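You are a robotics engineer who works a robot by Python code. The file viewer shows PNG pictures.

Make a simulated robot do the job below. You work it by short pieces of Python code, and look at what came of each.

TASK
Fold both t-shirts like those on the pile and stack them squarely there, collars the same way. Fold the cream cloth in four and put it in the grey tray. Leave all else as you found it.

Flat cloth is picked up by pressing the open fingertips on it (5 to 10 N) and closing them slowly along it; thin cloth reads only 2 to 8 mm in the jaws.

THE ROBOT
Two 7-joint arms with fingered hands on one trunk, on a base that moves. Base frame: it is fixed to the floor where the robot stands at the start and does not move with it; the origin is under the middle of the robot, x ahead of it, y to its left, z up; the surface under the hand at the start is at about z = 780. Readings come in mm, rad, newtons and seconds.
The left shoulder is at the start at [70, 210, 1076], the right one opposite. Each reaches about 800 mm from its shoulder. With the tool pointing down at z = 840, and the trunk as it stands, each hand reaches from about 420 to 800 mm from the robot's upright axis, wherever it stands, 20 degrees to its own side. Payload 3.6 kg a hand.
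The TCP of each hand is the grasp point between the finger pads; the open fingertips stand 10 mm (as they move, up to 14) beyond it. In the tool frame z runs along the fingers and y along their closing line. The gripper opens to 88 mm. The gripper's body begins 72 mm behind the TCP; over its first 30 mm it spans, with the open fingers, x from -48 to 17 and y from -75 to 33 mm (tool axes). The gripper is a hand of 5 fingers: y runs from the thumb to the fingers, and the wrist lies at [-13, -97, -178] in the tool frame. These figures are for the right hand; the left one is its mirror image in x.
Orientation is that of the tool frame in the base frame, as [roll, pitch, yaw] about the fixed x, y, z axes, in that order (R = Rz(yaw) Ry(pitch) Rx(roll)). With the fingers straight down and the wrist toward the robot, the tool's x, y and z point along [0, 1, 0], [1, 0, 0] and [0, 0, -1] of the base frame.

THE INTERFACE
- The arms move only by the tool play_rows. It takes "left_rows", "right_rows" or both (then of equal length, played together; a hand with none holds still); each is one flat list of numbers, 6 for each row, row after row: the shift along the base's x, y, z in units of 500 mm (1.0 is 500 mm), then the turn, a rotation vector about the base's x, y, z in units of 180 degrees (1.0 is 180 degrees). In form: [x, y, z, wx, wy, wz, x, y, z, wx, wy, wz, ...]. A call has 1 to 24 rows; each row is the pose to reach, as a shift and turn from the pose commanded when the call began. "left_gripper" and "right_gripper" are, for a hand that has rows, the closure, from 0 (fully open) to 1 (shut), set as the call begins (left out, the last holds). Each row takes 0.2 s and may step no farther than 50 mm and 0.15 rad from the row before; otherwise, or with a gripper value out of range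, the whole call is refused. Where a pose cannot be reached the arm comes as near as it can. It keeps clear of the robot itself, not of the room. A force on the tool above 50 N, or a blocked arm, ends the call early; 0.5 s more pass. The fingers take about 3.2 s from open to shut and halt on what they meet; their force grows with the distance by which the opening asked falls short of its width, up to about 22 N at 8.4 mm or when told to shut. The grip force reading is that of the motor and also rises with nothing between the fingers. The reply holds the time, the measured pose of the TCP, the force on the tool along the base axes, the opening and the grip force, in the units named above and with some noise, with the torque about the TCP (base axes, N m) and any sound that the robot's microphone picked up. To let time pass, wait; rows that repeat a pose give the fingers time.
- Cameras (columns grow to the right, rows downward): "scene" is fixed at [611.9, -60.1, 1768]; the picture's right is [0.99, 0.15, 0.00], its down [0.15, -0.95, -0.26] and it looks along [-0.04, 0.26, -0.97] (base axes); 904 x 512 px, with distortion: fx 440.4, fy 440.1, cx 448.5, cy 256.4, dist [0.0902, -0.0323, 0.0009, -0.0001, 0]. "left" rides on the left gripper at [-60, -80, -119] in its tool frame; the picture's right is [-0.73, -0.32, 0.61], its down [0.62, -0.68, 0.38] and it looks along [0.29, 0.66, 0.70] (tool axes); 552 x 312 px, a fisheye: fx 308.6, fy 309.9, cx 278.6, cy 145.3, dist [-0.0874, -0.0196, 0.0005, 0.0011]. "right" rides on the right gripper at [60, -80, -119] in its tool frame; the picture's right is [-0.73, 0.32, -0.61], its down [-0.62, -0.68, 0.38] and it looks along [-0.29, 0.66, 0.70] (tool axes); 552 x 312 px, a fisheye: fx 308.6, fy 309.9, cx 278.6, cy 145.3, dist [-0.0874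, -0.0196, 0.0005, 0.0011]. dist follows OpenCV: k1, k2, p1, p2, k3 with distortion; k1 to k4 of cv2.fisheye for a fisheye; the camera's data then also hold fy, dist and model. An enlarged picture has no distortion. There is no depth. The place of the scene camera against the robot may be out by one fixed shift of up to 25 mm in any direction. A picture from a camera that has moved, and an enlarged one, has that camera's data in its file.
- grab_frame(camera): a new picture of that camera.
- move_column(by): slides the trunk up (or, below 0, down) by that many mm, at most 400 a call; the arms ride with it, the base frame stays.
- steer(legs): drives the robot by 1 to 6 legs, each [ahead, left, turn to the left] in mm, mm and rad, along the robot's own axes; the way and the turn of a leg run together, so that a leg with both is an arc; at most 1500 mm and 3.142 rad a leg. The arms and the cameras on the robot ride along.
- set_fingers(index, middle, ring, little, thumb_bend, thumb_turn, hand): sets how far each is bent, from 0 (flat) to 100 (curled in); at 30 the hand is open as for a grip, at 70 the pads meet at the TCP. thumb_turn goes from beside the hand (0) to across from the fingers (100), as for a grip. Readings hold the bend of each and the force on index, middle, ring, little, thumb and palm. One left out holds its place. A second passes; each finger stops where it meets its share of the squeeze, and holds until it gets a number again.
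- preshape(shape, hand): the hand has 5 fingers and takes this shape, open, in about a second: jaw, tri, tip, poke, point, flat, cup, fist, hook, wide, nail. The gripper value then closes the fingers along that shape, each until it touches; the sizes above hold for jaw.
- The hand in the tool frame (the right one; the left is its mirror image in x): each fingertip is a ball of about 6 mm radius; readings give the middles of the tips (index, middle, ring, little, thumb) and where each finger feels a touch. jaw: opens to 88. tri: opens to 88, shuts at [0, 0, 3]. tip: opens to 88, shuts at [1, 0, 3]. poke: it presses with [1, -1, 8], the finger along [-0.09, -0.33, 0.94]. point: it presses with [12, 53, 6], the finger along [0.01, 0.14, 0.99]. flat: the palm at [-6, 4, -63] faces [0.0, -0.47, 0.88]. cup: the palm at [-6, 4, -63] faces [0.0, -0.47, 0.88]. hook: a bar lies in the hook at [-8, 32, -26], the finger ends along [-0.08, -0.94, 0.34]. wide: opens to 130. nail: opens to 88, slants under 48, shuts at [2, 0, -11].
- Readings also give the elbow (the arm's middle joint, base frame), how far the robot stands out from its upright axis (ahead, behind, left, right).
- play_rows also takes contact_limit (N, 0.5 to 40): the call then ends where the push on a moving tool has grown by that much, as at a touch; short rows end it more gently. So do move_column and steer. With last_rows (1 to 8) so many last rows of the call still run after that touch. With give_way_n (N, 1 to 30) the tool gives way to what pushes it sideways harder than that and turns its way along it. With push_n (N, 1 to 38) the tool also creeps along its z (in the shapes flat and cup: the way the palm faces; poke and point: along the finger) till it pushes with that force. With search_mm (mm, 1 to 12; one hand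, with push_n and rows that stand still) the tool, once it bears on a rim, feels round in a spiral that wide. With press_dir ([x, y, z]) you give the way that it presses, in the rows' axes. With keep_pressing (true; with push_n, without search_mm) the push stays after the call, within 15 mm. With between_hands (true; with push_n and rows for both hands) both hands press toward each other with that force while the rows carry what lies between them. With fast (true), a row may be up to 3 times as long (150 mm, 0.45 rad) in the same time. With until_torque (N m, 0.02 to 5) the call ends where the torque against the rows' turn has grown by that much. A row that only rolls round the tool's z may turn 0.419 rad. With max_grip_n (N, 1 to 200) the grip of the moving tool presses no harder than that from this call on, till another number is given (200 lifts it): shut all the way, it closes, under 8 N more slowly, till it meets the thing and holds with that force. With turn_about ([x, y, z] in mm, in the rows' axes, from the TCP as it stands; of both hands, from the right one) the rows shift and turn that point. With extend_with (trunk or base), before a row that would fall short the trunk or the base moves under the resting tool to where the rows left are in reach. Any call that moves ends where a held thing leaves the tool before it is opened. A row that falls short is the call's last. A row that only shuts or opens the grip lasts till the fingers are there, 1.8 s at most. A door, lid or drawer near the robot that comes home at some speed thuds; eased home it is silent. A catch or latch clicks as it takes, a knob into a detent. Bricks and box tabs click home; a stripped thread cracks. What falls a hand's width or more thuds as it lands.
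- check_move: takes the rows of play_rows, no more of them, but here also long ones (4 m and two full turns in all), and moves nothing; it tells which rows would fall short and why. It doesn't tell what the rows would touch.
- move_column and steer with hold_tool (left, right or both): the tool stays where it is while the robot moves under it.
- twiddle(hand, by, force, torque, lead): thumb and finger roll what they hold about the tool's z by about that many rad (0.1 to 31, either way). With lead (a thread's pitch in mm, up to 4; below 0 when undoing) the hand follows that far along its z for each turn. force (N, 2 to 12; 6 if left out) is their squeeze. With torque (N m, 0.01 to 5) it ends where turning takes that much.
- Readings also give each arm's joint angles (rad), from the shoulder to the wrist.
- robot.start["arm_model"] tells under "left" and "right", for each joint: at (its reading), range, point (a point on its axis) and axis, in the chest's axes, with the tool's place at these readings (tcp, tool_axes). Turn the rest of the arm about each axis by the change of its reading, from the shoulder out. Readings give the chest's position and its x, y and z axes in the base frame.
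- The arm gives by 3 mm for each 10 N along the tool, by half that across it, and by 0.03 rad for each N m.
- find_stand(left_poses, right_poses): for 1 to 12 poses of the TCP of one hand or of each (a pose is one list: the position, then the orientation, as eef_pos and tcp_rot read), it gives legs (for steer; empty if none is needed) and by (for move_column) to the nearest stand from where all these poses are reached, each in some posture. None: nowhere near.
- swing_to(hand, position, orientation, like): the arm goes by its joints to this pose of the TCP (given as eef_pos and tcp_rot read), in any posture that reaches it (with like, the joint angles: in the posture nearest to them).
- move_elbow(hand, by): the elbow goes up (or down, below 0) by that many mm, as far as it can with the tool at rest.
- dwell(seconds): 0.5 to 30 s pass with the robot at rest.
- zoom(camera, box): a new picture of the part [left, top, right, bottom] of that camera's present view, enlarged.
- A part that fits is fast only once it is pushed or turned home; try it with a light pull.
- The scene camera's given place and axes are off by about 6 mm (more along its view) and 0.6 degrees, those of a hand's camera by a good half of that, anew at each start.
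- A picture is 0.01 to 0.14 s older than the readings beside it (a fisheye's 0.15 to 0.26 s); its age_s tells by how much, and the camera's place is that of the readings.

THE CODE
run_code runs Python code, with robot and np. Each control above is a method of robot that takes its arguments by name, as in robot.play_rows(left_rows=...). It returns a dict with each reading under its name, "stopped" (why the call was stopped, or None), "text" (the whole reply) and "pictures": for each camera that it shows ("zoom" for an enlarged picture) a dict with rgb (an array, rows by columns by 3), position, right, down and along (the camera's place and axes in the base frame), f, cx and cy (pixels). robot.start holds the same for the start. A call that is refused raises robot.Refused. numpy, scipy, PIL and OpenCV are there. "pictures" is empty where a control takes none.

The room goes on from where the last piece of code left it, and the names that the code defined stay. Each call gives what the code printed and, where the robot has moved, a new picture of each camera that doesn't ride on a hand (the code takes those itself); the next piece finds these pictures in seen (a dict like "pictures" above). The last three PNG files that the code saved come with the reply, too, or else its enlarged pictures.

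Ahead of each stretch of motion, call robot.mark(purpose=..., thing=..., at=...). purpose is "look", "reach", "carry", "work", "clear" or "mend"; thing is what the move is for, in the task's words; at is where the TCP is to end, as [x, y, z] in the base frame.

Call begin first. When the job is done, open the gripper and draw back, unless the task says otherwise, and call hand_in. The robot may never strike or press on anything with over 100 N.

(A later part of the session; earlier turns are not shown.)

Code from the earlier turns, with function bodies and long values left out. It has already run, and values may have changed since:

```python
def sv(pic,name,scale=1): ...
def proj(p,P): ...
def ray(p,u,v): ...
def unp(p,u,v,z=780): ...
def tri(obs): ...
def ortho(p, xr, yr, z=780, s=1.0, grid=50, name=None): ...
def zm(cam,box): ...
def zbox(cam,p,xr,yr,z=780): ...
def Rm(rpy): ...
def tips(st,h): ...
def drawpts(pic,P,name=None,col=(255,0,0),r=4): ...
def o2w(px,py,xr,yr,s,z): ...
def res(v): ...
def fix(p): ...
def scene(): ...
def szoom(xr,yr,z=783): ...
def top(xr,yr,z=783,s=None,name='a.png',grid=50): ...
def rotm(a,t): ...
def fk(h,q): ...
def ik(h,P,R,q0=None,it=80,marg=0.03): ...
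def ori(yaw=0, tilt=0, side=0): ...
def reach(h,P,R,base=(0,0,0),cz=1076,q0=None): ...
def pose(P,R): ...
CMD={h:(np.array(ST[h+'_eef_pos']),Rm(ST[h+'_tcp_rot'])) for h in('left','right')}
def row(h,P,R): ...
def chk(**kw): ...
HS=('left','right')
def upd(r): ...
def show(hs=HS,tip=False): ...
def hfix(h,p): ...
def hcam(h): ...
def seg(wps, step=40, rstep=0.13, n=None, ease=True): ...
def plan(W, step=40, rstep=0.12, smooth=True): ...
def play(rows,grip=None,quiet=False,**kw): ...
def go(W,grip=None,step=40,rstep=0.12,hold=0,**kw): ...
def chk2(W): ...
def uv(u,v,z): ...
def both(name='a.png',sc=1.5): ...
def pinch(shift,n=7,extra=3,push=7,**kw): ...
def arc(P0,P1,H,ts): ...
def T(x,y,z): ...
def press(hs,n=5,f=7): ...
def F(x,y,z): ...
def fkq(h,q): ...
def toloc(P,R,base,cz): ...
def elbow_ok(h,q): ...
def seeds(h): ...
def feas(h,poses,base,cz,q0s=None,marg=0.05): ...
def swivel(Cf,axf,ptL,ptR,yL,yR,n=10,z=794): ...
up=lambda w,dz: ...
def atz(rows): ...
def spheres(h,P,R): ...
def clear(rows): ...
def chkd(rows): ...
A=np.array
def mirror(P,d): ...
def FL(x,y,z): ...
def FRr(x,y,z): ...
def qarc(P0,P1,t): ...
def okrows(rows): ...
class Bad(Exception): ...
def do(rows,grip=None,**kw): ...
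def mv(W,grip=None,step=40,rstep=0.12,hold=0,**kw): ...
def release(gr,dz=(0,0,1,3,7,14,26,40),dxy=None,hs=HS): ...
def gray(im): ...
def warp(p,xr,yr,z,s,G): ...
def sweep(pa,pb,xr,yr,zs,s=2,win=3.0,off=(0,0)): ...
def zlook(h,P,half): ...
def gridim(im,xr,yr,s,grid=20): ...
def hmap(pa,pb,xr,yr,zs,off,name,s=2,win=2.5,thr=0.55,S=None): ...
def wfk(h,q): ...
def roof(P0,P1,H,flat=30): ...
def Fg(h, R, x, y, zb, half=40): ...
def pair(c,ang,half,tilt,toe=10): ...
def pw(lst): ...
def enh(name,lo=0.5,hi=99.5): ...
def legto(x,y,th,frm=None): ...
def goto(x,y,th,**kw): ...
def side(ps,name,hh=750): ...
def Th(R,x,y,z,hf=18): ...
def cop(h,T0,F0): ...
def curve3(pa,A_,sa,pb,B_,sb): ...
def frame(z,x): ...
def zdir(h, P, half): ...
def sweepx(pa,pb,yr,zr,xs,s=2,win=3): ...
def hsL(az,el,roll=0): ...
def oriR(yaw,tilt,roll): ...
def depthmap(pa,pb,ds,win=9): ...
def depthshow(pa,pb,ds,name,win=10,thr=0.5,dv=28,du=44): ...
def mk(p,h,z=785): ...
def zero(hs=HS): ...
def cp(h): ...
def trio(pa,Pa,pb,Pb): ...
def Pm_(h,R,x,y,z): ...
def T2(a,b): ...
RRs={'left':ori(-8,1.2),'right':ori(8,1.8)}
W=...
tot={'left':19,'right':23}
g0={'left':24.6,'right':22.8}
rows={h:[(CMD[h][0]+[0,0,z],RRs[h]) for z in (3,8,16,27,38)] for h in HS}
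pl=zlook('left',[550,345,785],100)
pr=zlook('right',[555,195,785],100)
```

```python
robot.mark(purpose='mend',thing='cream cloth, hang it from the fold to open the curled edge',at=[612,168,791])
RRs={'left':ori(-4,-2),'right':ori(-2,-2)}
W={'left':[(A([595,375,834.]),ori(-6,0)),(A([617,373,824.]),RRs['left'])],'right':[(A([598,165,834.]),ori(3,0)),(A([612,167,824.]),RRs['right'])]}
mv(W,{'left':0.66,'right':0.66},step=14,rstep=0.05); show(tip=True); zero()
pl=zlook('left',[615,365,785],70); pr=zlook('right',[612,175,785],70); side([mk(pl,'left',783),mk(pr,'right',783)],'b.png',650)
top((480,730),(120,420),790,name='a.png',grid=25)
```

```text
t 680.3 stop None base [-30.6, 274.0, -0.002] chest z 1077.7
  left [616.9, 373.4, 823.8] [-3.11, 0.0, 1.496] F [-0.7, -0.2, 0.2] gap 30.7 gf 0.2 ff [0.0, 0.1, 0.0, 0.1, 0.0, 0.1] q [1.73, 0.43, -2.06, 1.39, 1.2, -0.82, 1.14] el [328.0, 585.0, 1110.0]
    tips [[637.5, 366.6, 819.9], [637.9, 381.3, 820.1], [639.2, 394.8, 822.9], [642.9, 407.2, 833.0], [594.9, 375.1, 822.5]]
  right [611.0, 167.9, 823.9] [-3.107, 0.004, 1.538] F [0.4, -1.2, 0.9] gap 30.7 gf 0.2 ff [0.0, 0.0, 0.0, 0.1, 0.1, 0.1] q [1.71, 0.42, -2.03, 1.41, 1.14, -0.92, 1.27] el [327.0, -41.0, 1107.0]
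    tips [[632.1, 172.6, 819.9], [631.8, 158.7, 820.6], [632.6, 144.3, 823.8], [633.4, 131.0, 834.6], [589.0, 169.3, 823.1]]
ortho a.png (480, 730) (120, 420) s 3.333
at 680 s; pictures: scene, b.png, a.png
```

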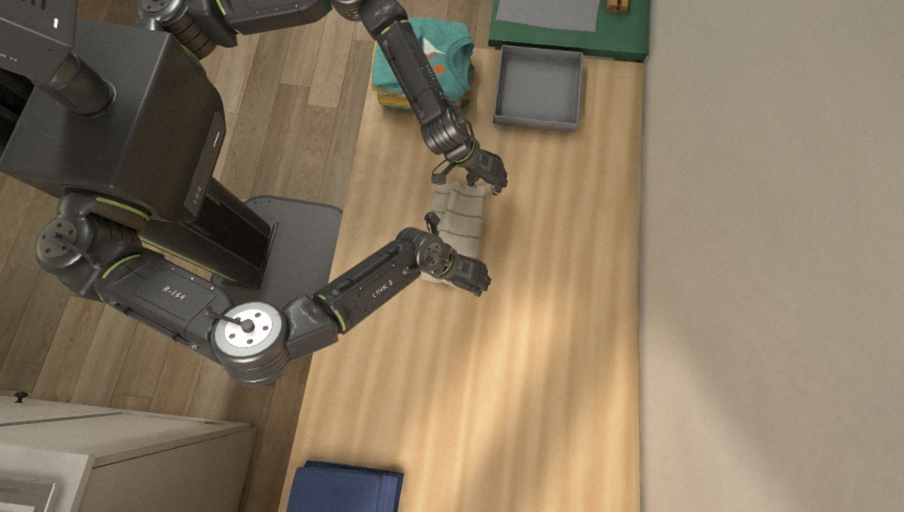

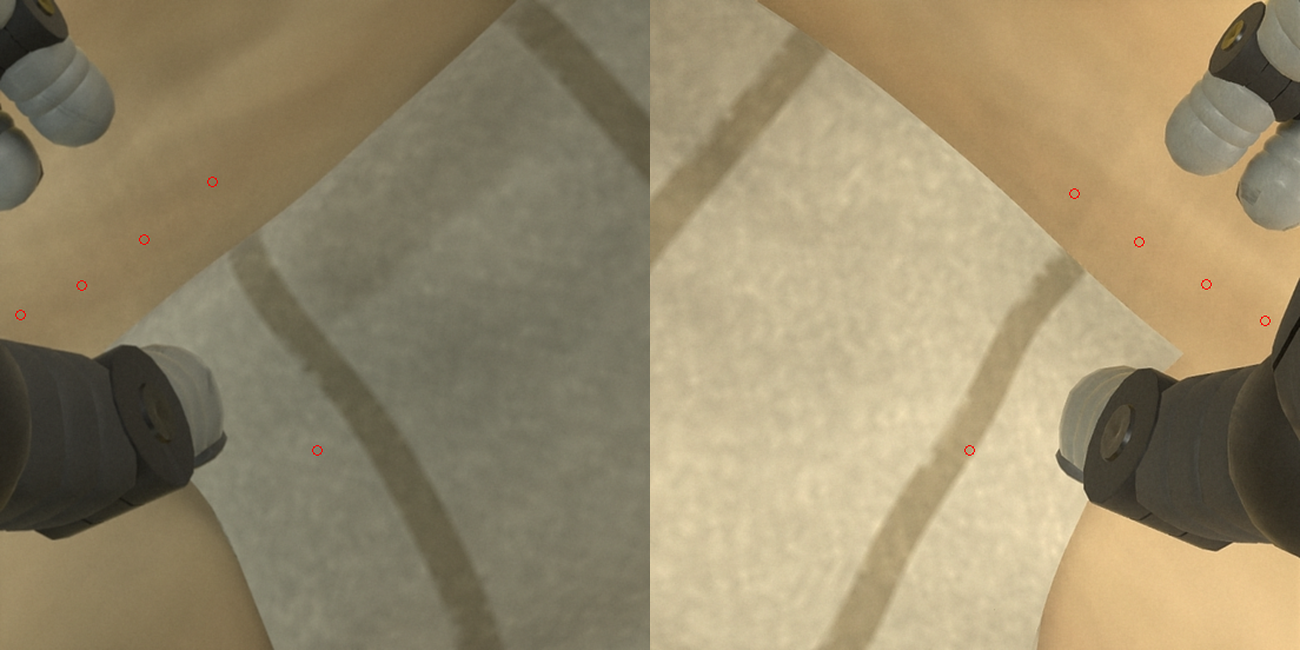

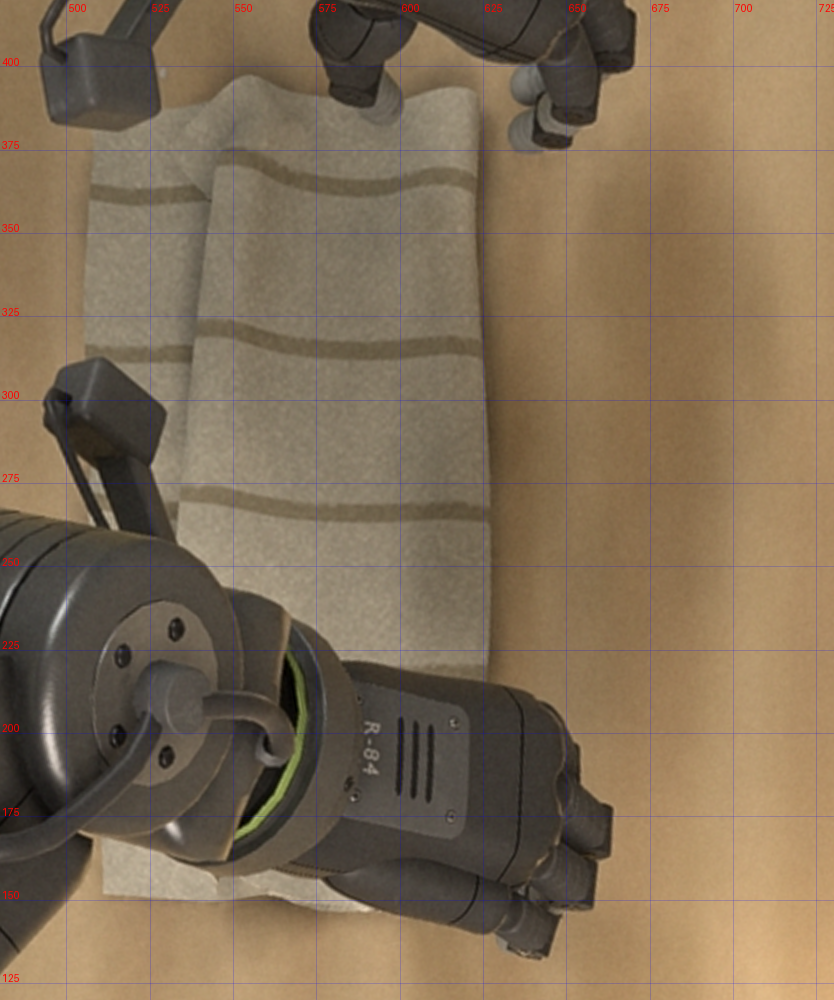

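```python
mv({'left':[(A([617,373,794.]),RRs['left'])],'right':[(A([612,167,794.]),RRs['right'])]},step=12)
press(HS,5,7); show(); cp('left'); cp('right')
pl=zlook('left',[615,365,785],70); pr=zlook('right',[612,175,785],70); side([pl,pr],'b.png',650)
```

```text
t 683.1 stop None base [-30.6, 274.0, -0.002] chest z 1077.8
  left [617.4, 373.1, 790.7] [-3.11, 0.003, 1.506] F [1.0, 1.0, 8.4] gap 29.1 gf 0.1 ff [7.8, 0.8, 0.1, 0.1, 0.0, 0.0] q [1.66, 0.41, -2.07, 1.34, 1.14, -0.79, 1.18] el [332.0, 579.0, 1089.0]
  right [612.8, 166.6, 791.3] [-3.112, -0.007, 1.537] F [0.8, -1.2, 7.6] gap 30.4 gf 0.0 ff [2.5, 4.2, 0.0, 0.0, 0.1, 0.0] q [1.64, 0.41, -2.03, 1.36, 1.09, -0.87, 1.29] el [330.0, -37.0, 1085.0]
left centre of pressure (tool x,y) -0.7 14.3 F [ 1.3  1.4 -8.3] T [-0.13   0.006 -0.07 ]
right centre of pressure (tool x,y) -7.5 40.0 F [ 0.1  0.2 -6.7] T [-0.271 -0.05   0.021]
at 683 s; pictures: scene, b.png
```

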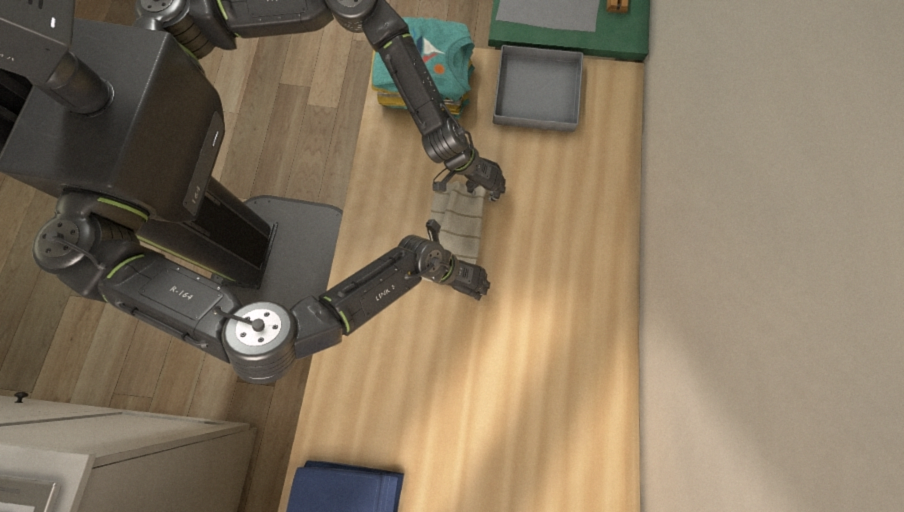

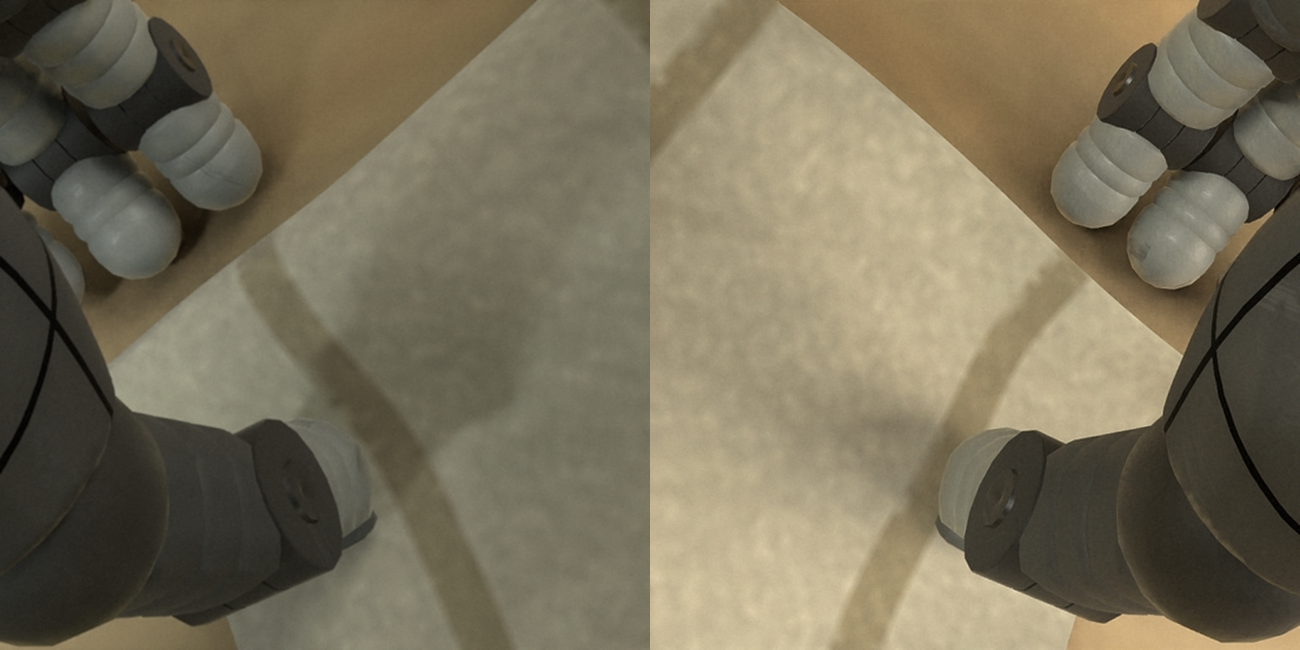

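```python
RRs={'left':ori(-4,0.3),'right':ori(-2,1.0)}
r=play({h:[(CMD[h][0],RRs[h])]*4 for h in HS},push_n=7.5,quiet=True); show(); cp('left'); cp('right')
```

```text
t 684.1 stop None base [-30.6, 274.0, -0.002] chest z 1077.7
  left [616.7, 372.6, 790.1] [-3.138, 0.0, 1.499] F [-0.5, -0.4, 6.8] gap 31.9 gf 0.1 ff [0.0, 0.0, 0.0, 0.0, 0.0, 0.0] q [1.66, 0.42, -2.07, 1.37, 1.08, -0.78, 1.23] el [331.0, 581.0, 1088.0]
  right [612.1, 167.0, 791.4] [3.133, 0.003, 1.536] F [0.3, -1.0, 6.4] gap 29.6 gf 0.0 ff [0.1, 0.1, 0.0, 0.0, 0.0, 0.0] q [1.64, 0.41, -2.04, 1.4, 1.01, -0.88, 1.36] el [329.0, -39.0, 1085.0]
left centre of pressure (tool x,y) 10.0 -32.8 F [-0.2  0.2 -6.6] T [ 0.215  0.065 -0.01 ]
right centre of pressure (tool x,y) -2.1 -18.2 F [ 0.2 -0.  -5.5] T [ 0.1   -0.01   0.006]
at 684 s; pictures: scene
```

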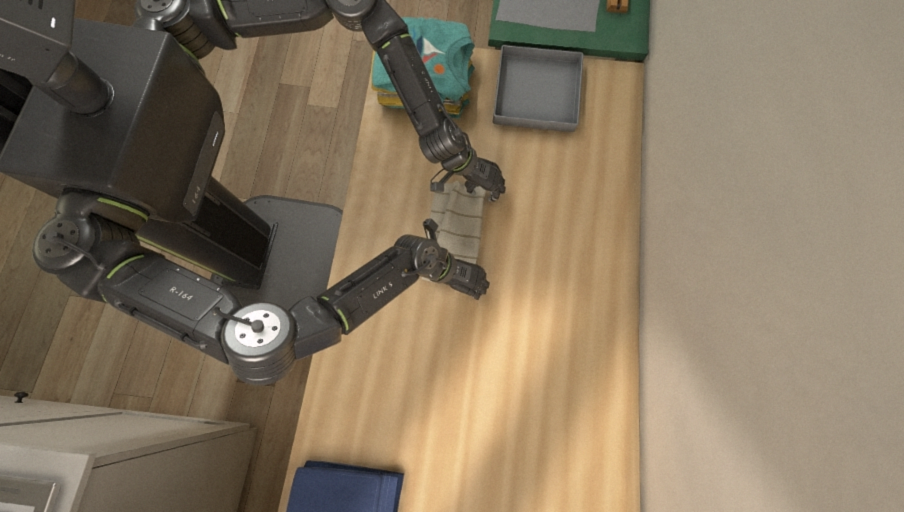

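```python
n=6; RRs={'left':ori(-4,-0.4),'right':ori(-2,0.5)}
rows={h:[(CMD[h][0]+np.r_[(-14*RRs[h][:,1])[:2],0]*min(1,(i+1)/n),RRs[h]) for i in range(n+3)] for h in HS}
r=play(rows,grip={'left':1,'right':1},push_n=8,quiet=True); show()
l0=CMD['left'][0].copy(); r0=CMD['right'][0].copy()
mv({'left':[(l0+[-1,0,10],ori(-4,-2)),(l0+[-10,0,40],ori(-4,-5))],'right':[(r0+[-1,0,10],ori(-1,-2)),(r0+[-8,0,40],ori(0,-5))]},step=10,rstep=0.05); show()
both('b.png',1.6)
```

```text
t 686.4 stop None base [-30.6, 274.0, -0.002] chest z 1077.7
  left [603.3, 372.6, 791.1] [3.142, 0.0, 1.498] F [0.9, -2.7, 7.1] gap 0.0 gf 21.5 ff [0.1, 4.1, 0.0, 0.0, 0.1, 0.1] q [1.66, 0.45, -2.07, 1.45, 1.03, -0.81, 1.28] el [328.0, 591.0, 1091.0]
  right [598.5, 167.8, 791.5] [3.129, 0.0, 1.536] F [0.1, 1.4, 7.3] gap 0.0 gf 22.0 ff [0.0, 2.2, 0.0, 0.0, 0.1, 0.1] q [1.65, 0.44, -2.04, 1.47, 0.96, -0.9, 1.42] el [326.0, -47.0, 1087.0]
t 688.0 stop None base [-30.6, 274.0, -0.002] chest z 1077.7
  left [592.8, 373.6, 826.7] [-3.049, -0.003, 1.504] F [0.0, -0.6, -0.3] gap 0.0 gf 22.2 ff [0.1, 0.1, 0.0, 0.1, 0.1, 0.0] q [1.74, 0.47, -2.03, 1.47, 1.23, -0.91, 1.14] el [324.0, 595.0, 1112.0]
  right [590.7, 167.1, 828.1] [-3.053, 0.005, 1.573] F [0.5, -0.1, 0.6] gap 0.0 gf 21.6 ff [0.0, 0.0, 0.0, 0.0, 0.0, 0.0] q [1.72, 0.46, -1.99, 1.48, 1.19, -0.97, 1.21] el [322.0, -53.0, 1107.0]
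at 688 s; pictures: scene, b.png
```

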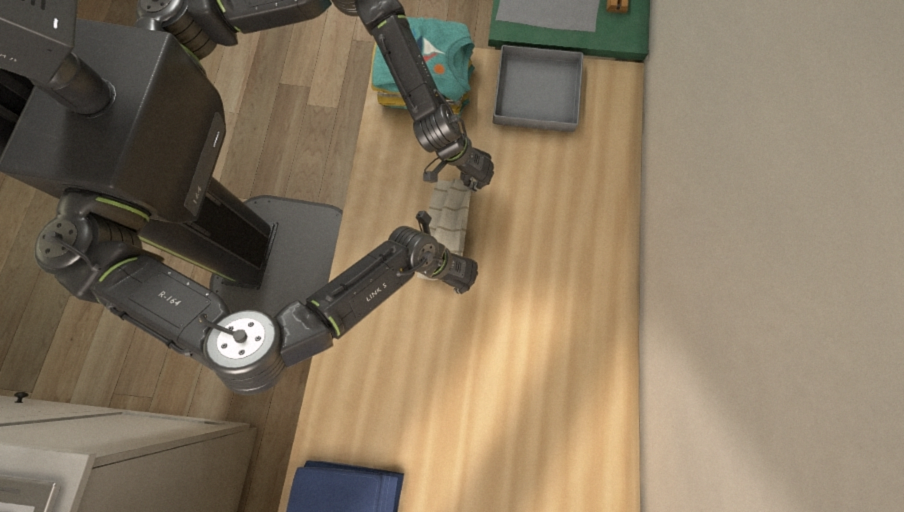

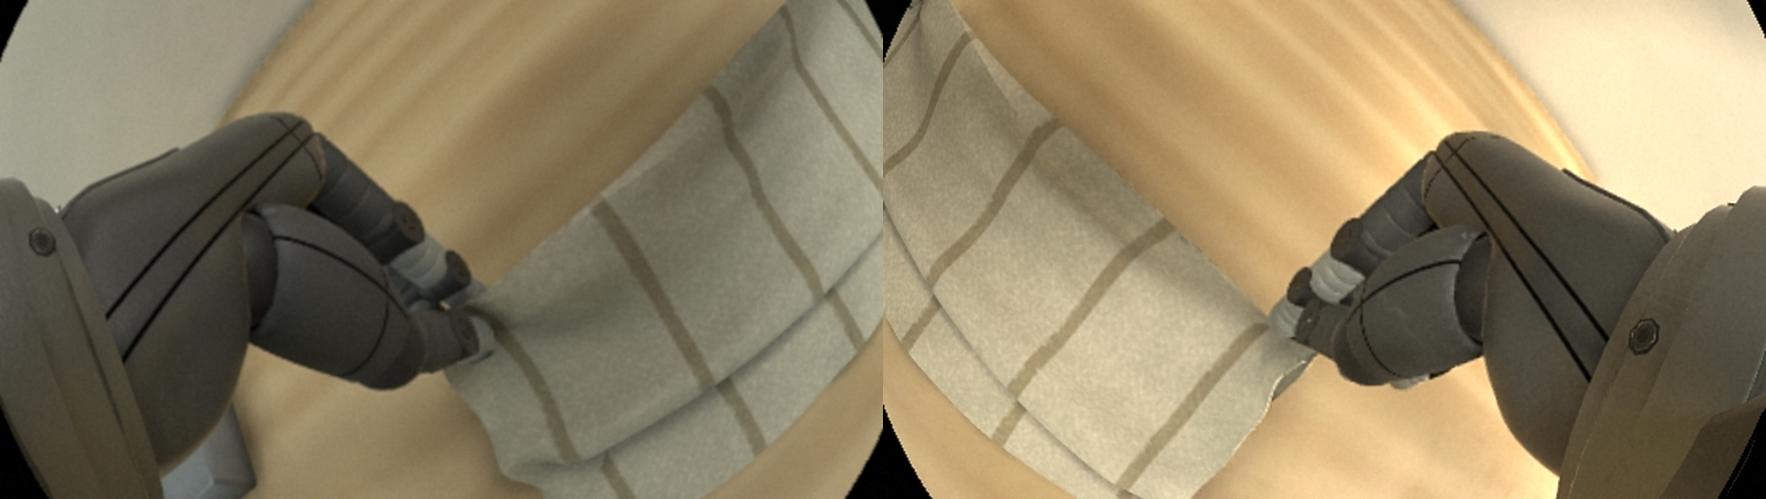

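```python
Hn=102.6
W=pw([pair([570,270.3,872],-0.3,Hn,-5,2),pair([545,270.3,915],0,Hn,-3,2)])
mv(W,step=14,rstep=0.05); show()
L=hcam('left'); Rr=hcam('right'); both('b.png',1.6)
zl=hfix('left',zm('left',[250,40,552,312])); zr=hfix('right',zm('right',[0,40,302,312])); side([zl,zr],'c.png',750); enh('c.png')
side([szoom((480,640),(120,430),860)],'a.png',900)
```

```text
t 690.3 stop None base [-30.6, 274.0, -0.002] chest z 1078.6
  left [545.4, 373.2, 914.5] [-3.087, 0.0, 1.532] F [0.1, -0.9, -0.6] gap 0.0 gf 22.0 ff [0.0, 0.1, 0.0, 0.0, 0.0, 0.0] q [1.95, 0.58, -2.0, 1.76, 1.26, -1.06, 1.27] el [297.0, 626.0, 1167.0]
  right [545.0, 167.2, 914.6] [-3.088, 0.0, 1.6] F [-0.5, -0.6, 0.2] gap 0.0 gf 22.0 ff [0.0, 0.1, 0.0, 0.0, 0.0, 0.0] q [1.9, 0.59, -1.94, 1.76, 1.24, -1.1, 1.26] el [296.0, -87.0, 1157.0]
at 692 s; pictures: scene, b.png, c.png, a.png
```

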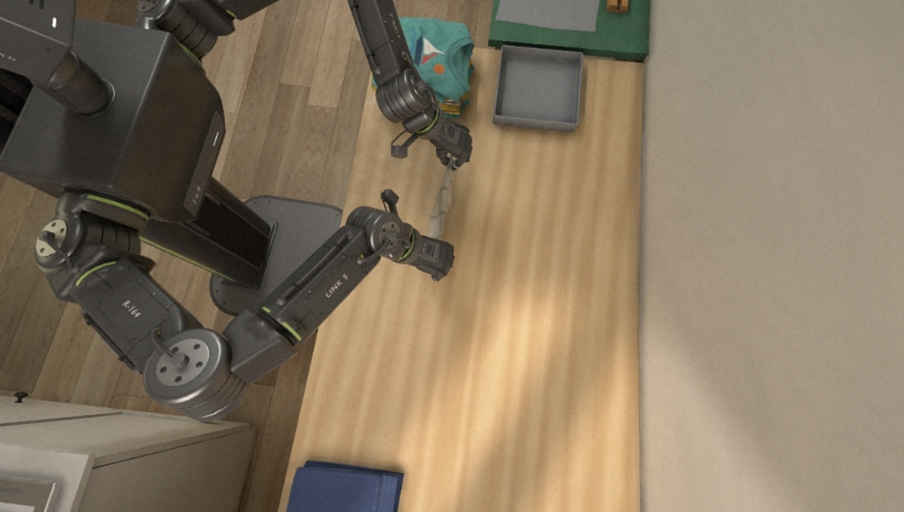

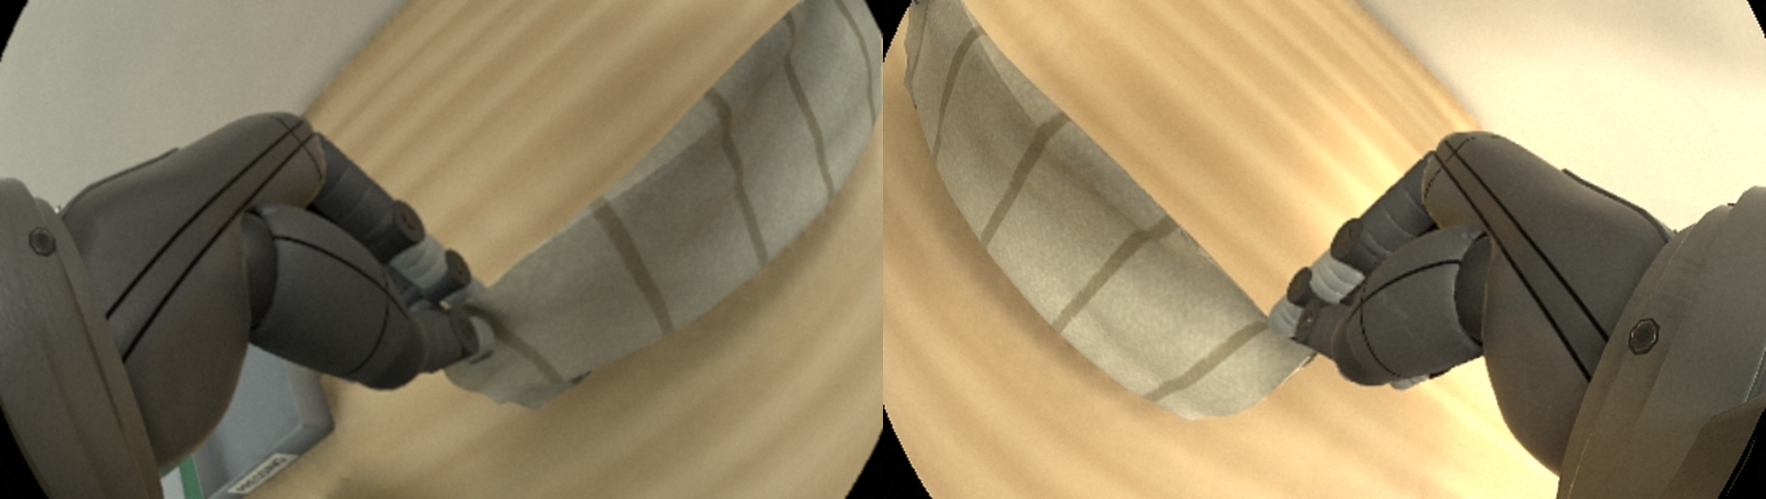

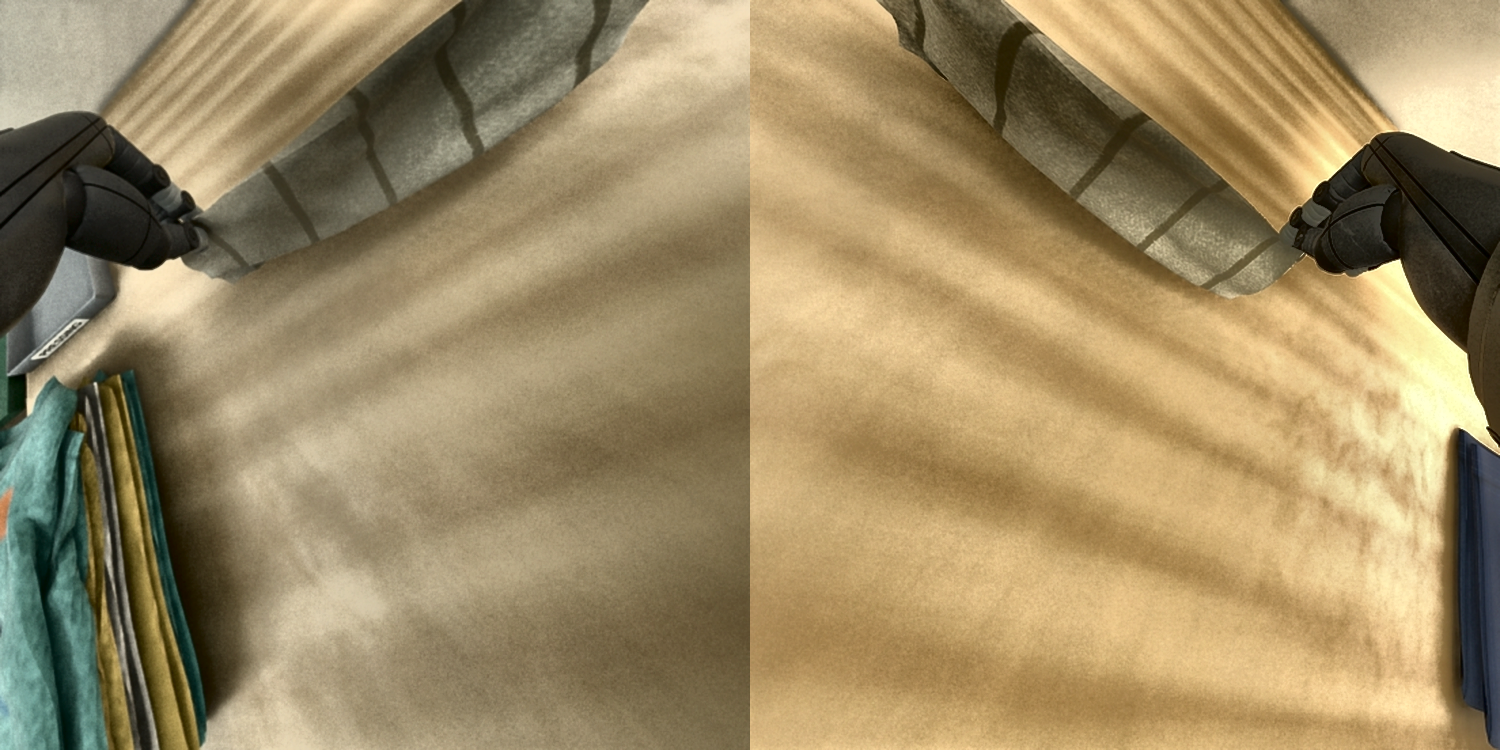

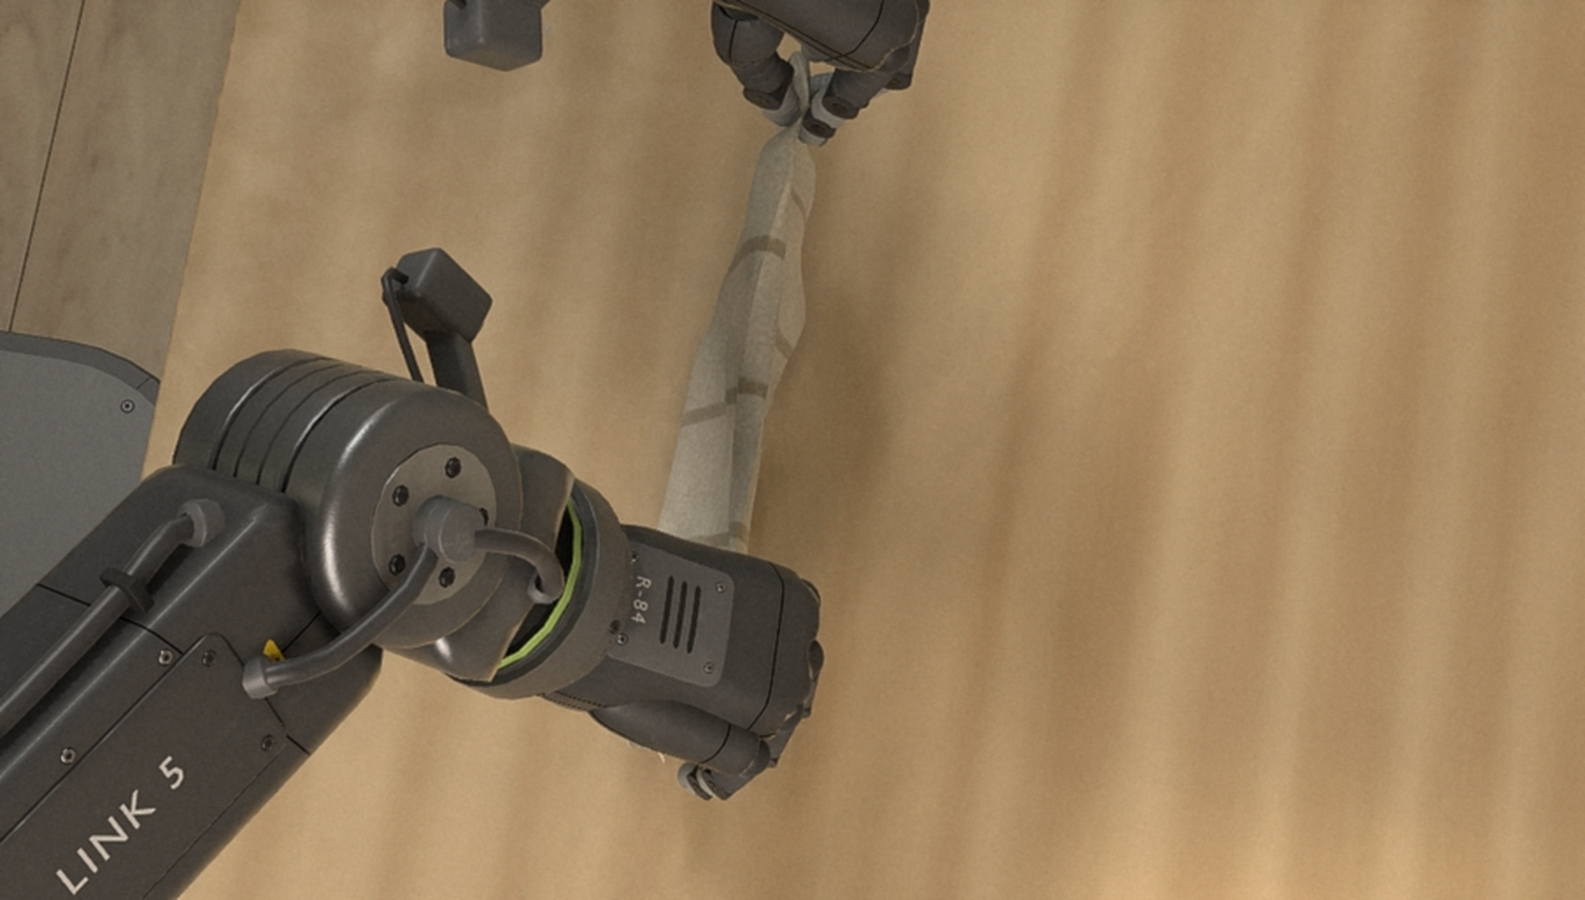

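```python
print('s2',T2((672,333),(935,158)),'top',T2((600,202),(978,30)))
print('s3',T2((767,263),(985,248)),'top',T2((715,90),(1062,117)))
print('s4',T2((830,195),(1057,330)),'top',T2((790,12),(1170,218)))
pl=zlook('left',[545,350,830],60); pr=zlook('right',[540,190,830],60); side([pl,pr],'b.png',700); enh('b.png')
```

```text
s2 (array([517., 326., 850.]), 1.0) top (array([538., 317., 922.]), 0.1)
s3 (array([511., 278., 843.]), 0.2) top (array([541., 268., 918.]), 0.2)
s4 (array([509., 231., 836.]), 0.9) top (array([541., 221., 918.]), 0.0)
at 692 s; pictures: b.png
```

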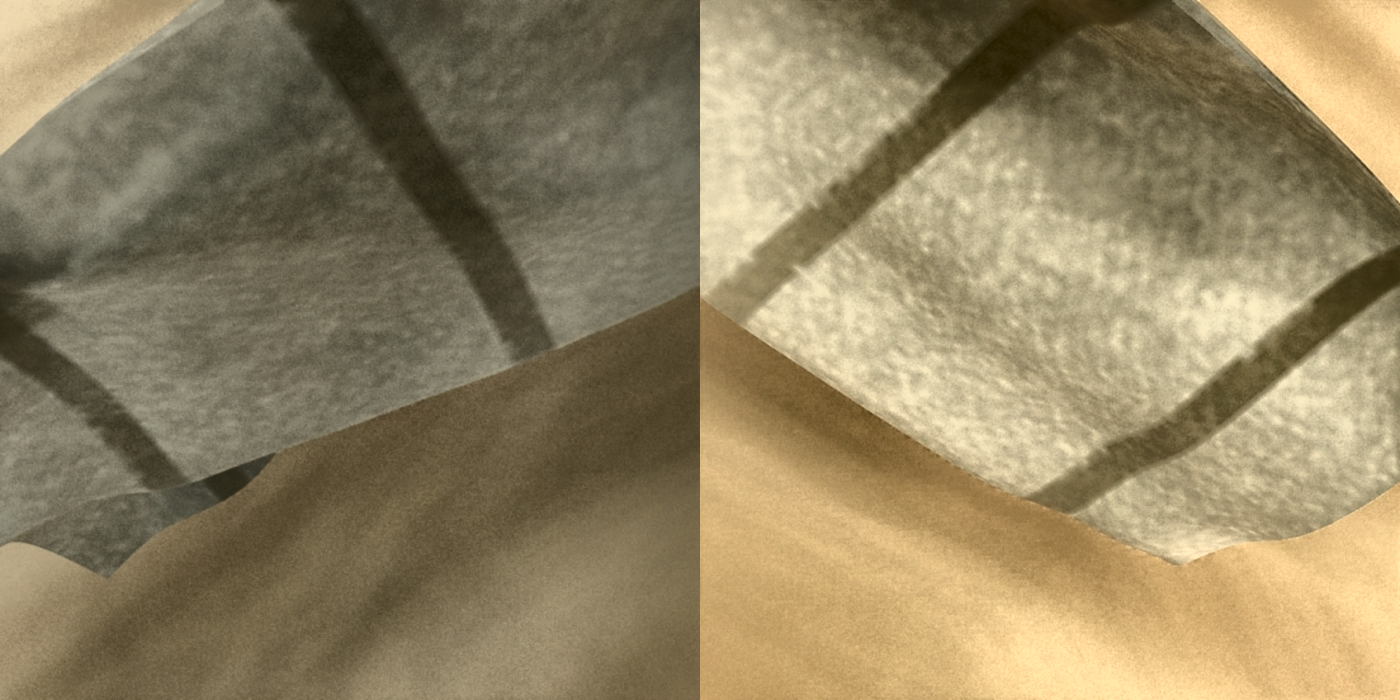

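```python
W=pw([pair([538,270.3,888],0,Hn,3,2),pair([515,270.3,862],0,Hn,10,2),pair([480,270.3,834],0,Hn,18,2),pair([448,270.3,812],0,Hn,24,2)])
rows=plan(W,13,0.06); chkd(rows); do(rows); show()
both('b.png',1.6); top((390,620),(120,420),785,name='a.png',grid=25)
```

```text
every row is in reach
rows 12 clear (np.float64(55.0), 0)
t 694.6 stop None base [-30.6, 274.0, -0.002] chest z 1078.3
  left [447.7, 372.9, 812.2] [2.717, 0.0, 1.536] F [0.3, -1.0, -1.8] gap 0.0 gf 21.8 ff [0.0, 0.0, 0.0, 0.0, 0.0, 0.0] q [1.85, 0.47, -2.46, 2.3, 0.18, -1.42, 2.32] el [318.0, 602.0, 1136.0]
  right [447.7, 167.9, 811.9] [2.719, 0.0, 1.609] F [0.8, 0.8, 0.7] gap 0.0 gf 21.7 ff [0.0, 0.0, 0.1, 0.1, 0.1, 0.0] q [1.78, 0.54, -2.38, 2.3, 0.15, -1.42, 2.22] el [309.0, -79.0, 1117.0]
ortho a.png (390, 620) (120, 420) s 3.333
at 695 s; pictures: scene, b.png, a.png
```

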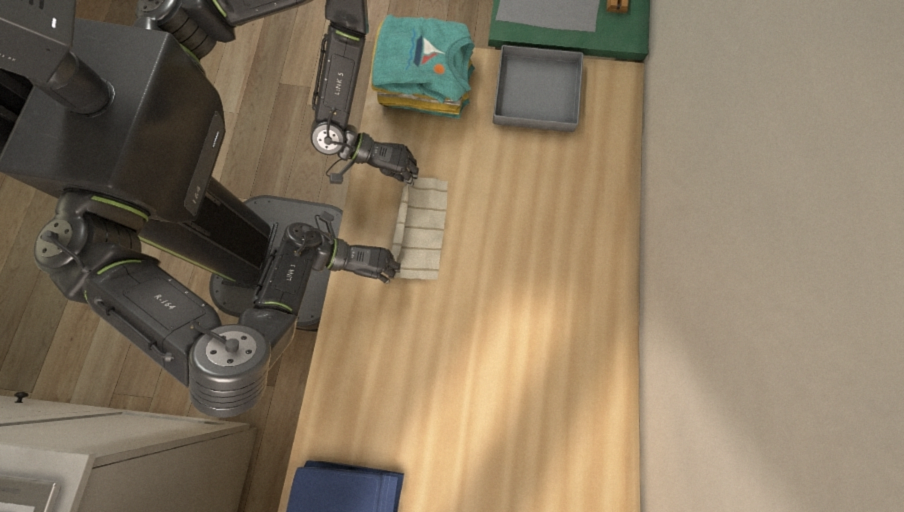

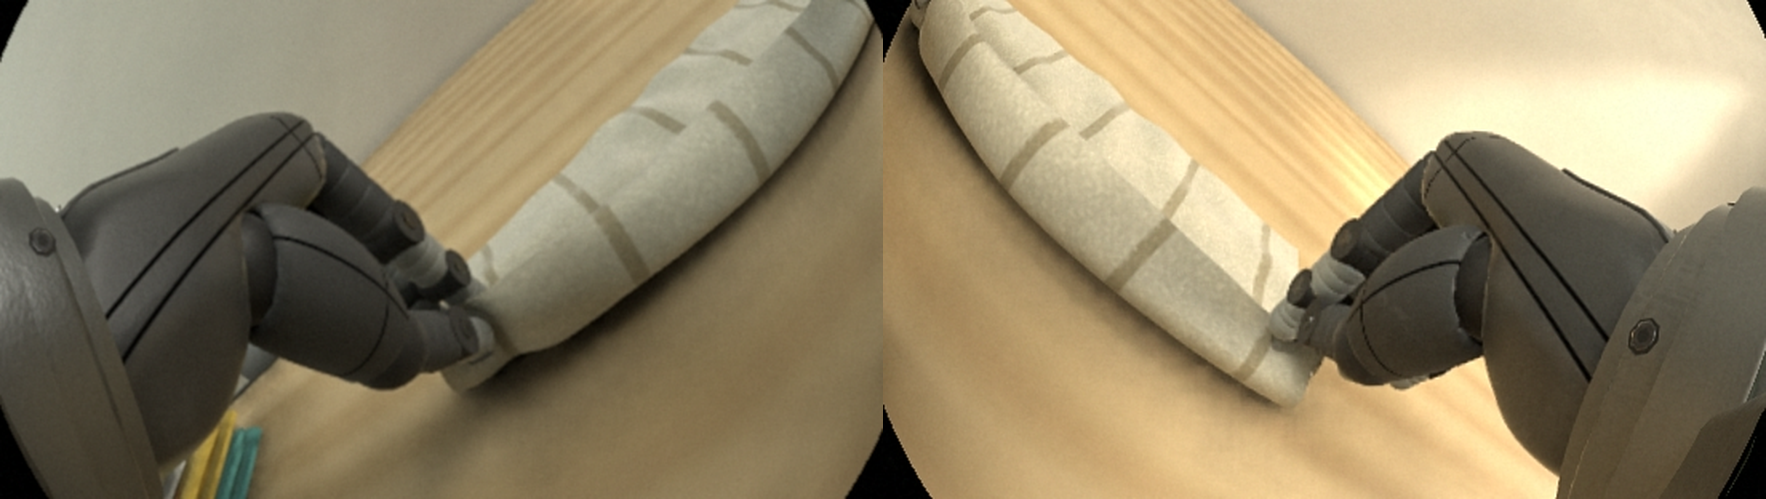

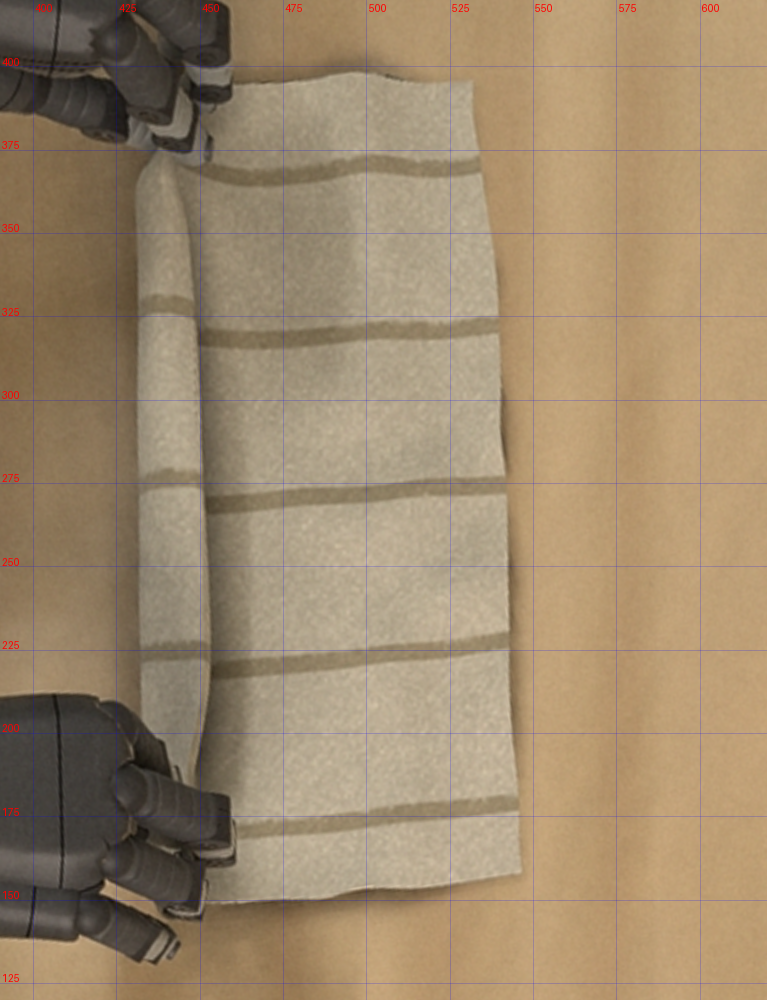

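```python
p1=szoom((420,570),(120,220),785); p2=szoom((420,570),(330,420),785)
side([p1],'a.png',700); enh('a.png')
pl=zlook('left',[520,250,790],70); pr=zlook('right',[520,290,790],70); side([pl,pr],'b.png',700); enh('b.png')
L=hcam('left'); Rr=hcam('right')
print('s2 edge',T2((555,180),(972,15)),'s3 edge',T2((632,108),(1063,55)),'s4',T2((688,52),(1128,106)))
print('belly s3',T2((765,178),(1008,190)),'top s3',T2((712,103),(1062,120)))
```

```text
s2 edge (array([434., 321., 827.]), 5.4) s3 edge (array([461., 289., 820.]), 0.4) s4 (array([468., 258., 818.]), 0.0)
belly s3 (array([431., 270., 787.]), 0.7) top s3 (array([446., 270., 811.]), 0.4)
at 695 s; pictures: a.png, b.png
```

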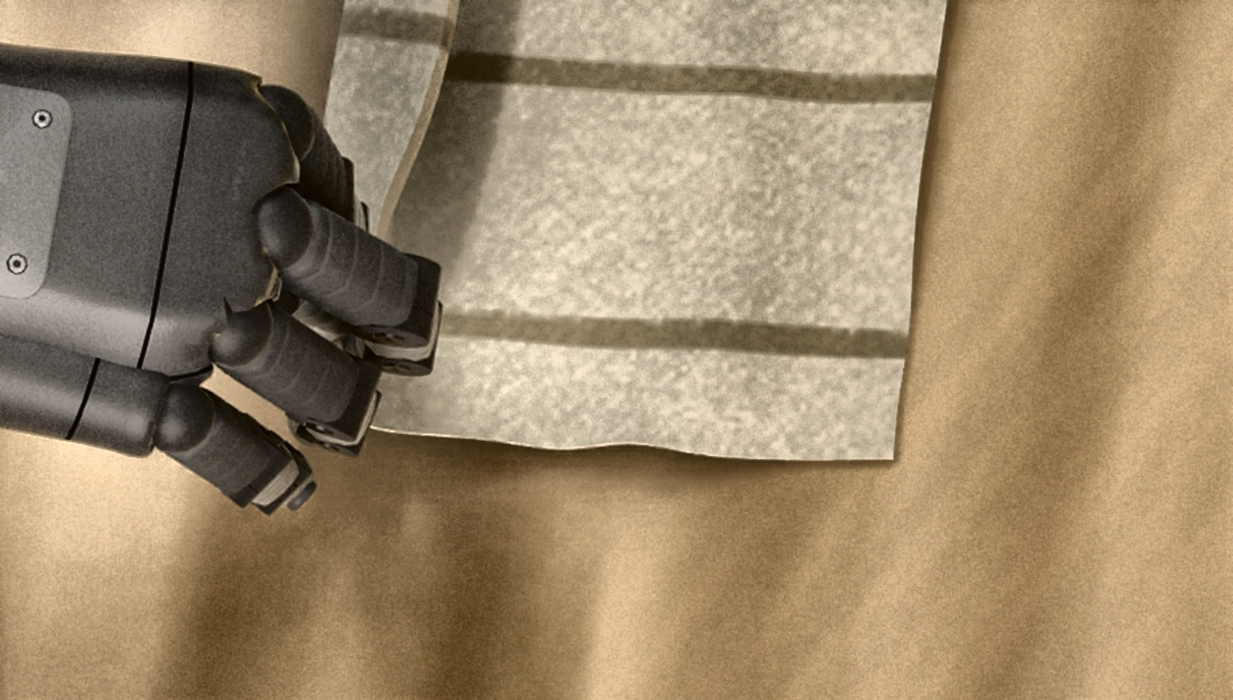

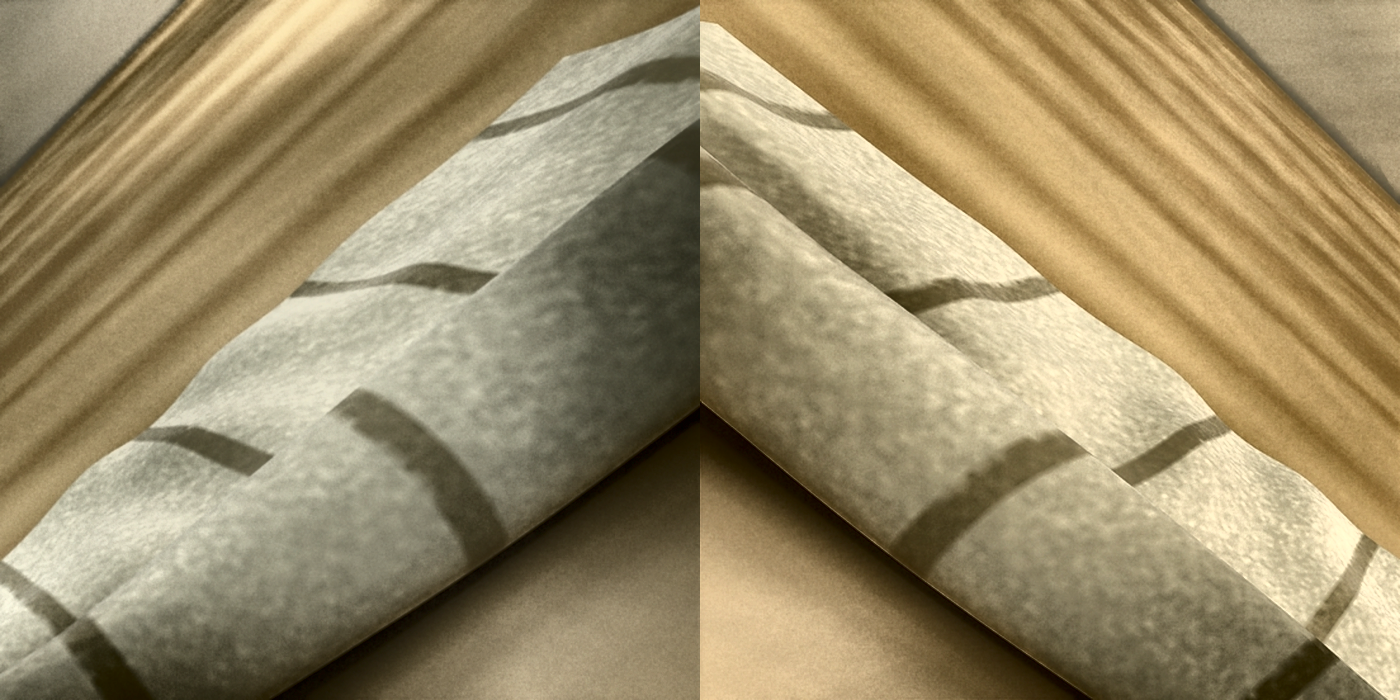

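```python
W=pw([pair([455,270.3,850],0,Hn,18,2),pair([475,270.3,890],0,Hn,10,2),pair([490,270.3,912],0,Hn,6,2)])
rows=plan(W,16,0.07); do(rows); show()
L=hcam('left'); Rr=hcam('right'); both('b.png',1.6)
side([szoom((430,580),(120,430),860)],'a.png',900)
```

```text
t 698.1 stop None base [-30.6, 274.0, -0.002] chest z 1078.5
  left [489.6, 372.8, 912.7] [3.035, 0.003, 1.541] F [-0.6, -0.3, -1.1] gap 0.0 gf 22.1 ff [0.1, 0.0, 0.0, 0.0, 0.0, 0.0] q [2.09, 0.63, -2.16, 2.12, 0.97, -1.07, 1.68] el [276.0, 641.0, 1195.0]
  right [490.0, 167.9, 912.2] [3.033, -0.003, 1.606] F [-0.4, -0.9, 0.3] gap 0.0 gf 21.7 ff [0.1, 0.0, 0.1, 0.1, 0.0, 0.0] q [2.1, 0.62, -2.18, 2.11, 0.97, -1.04, 1.68] el [273.0, -98.0, 1198.0]
at 703 s; pictures: scene, b.png, a.png
```

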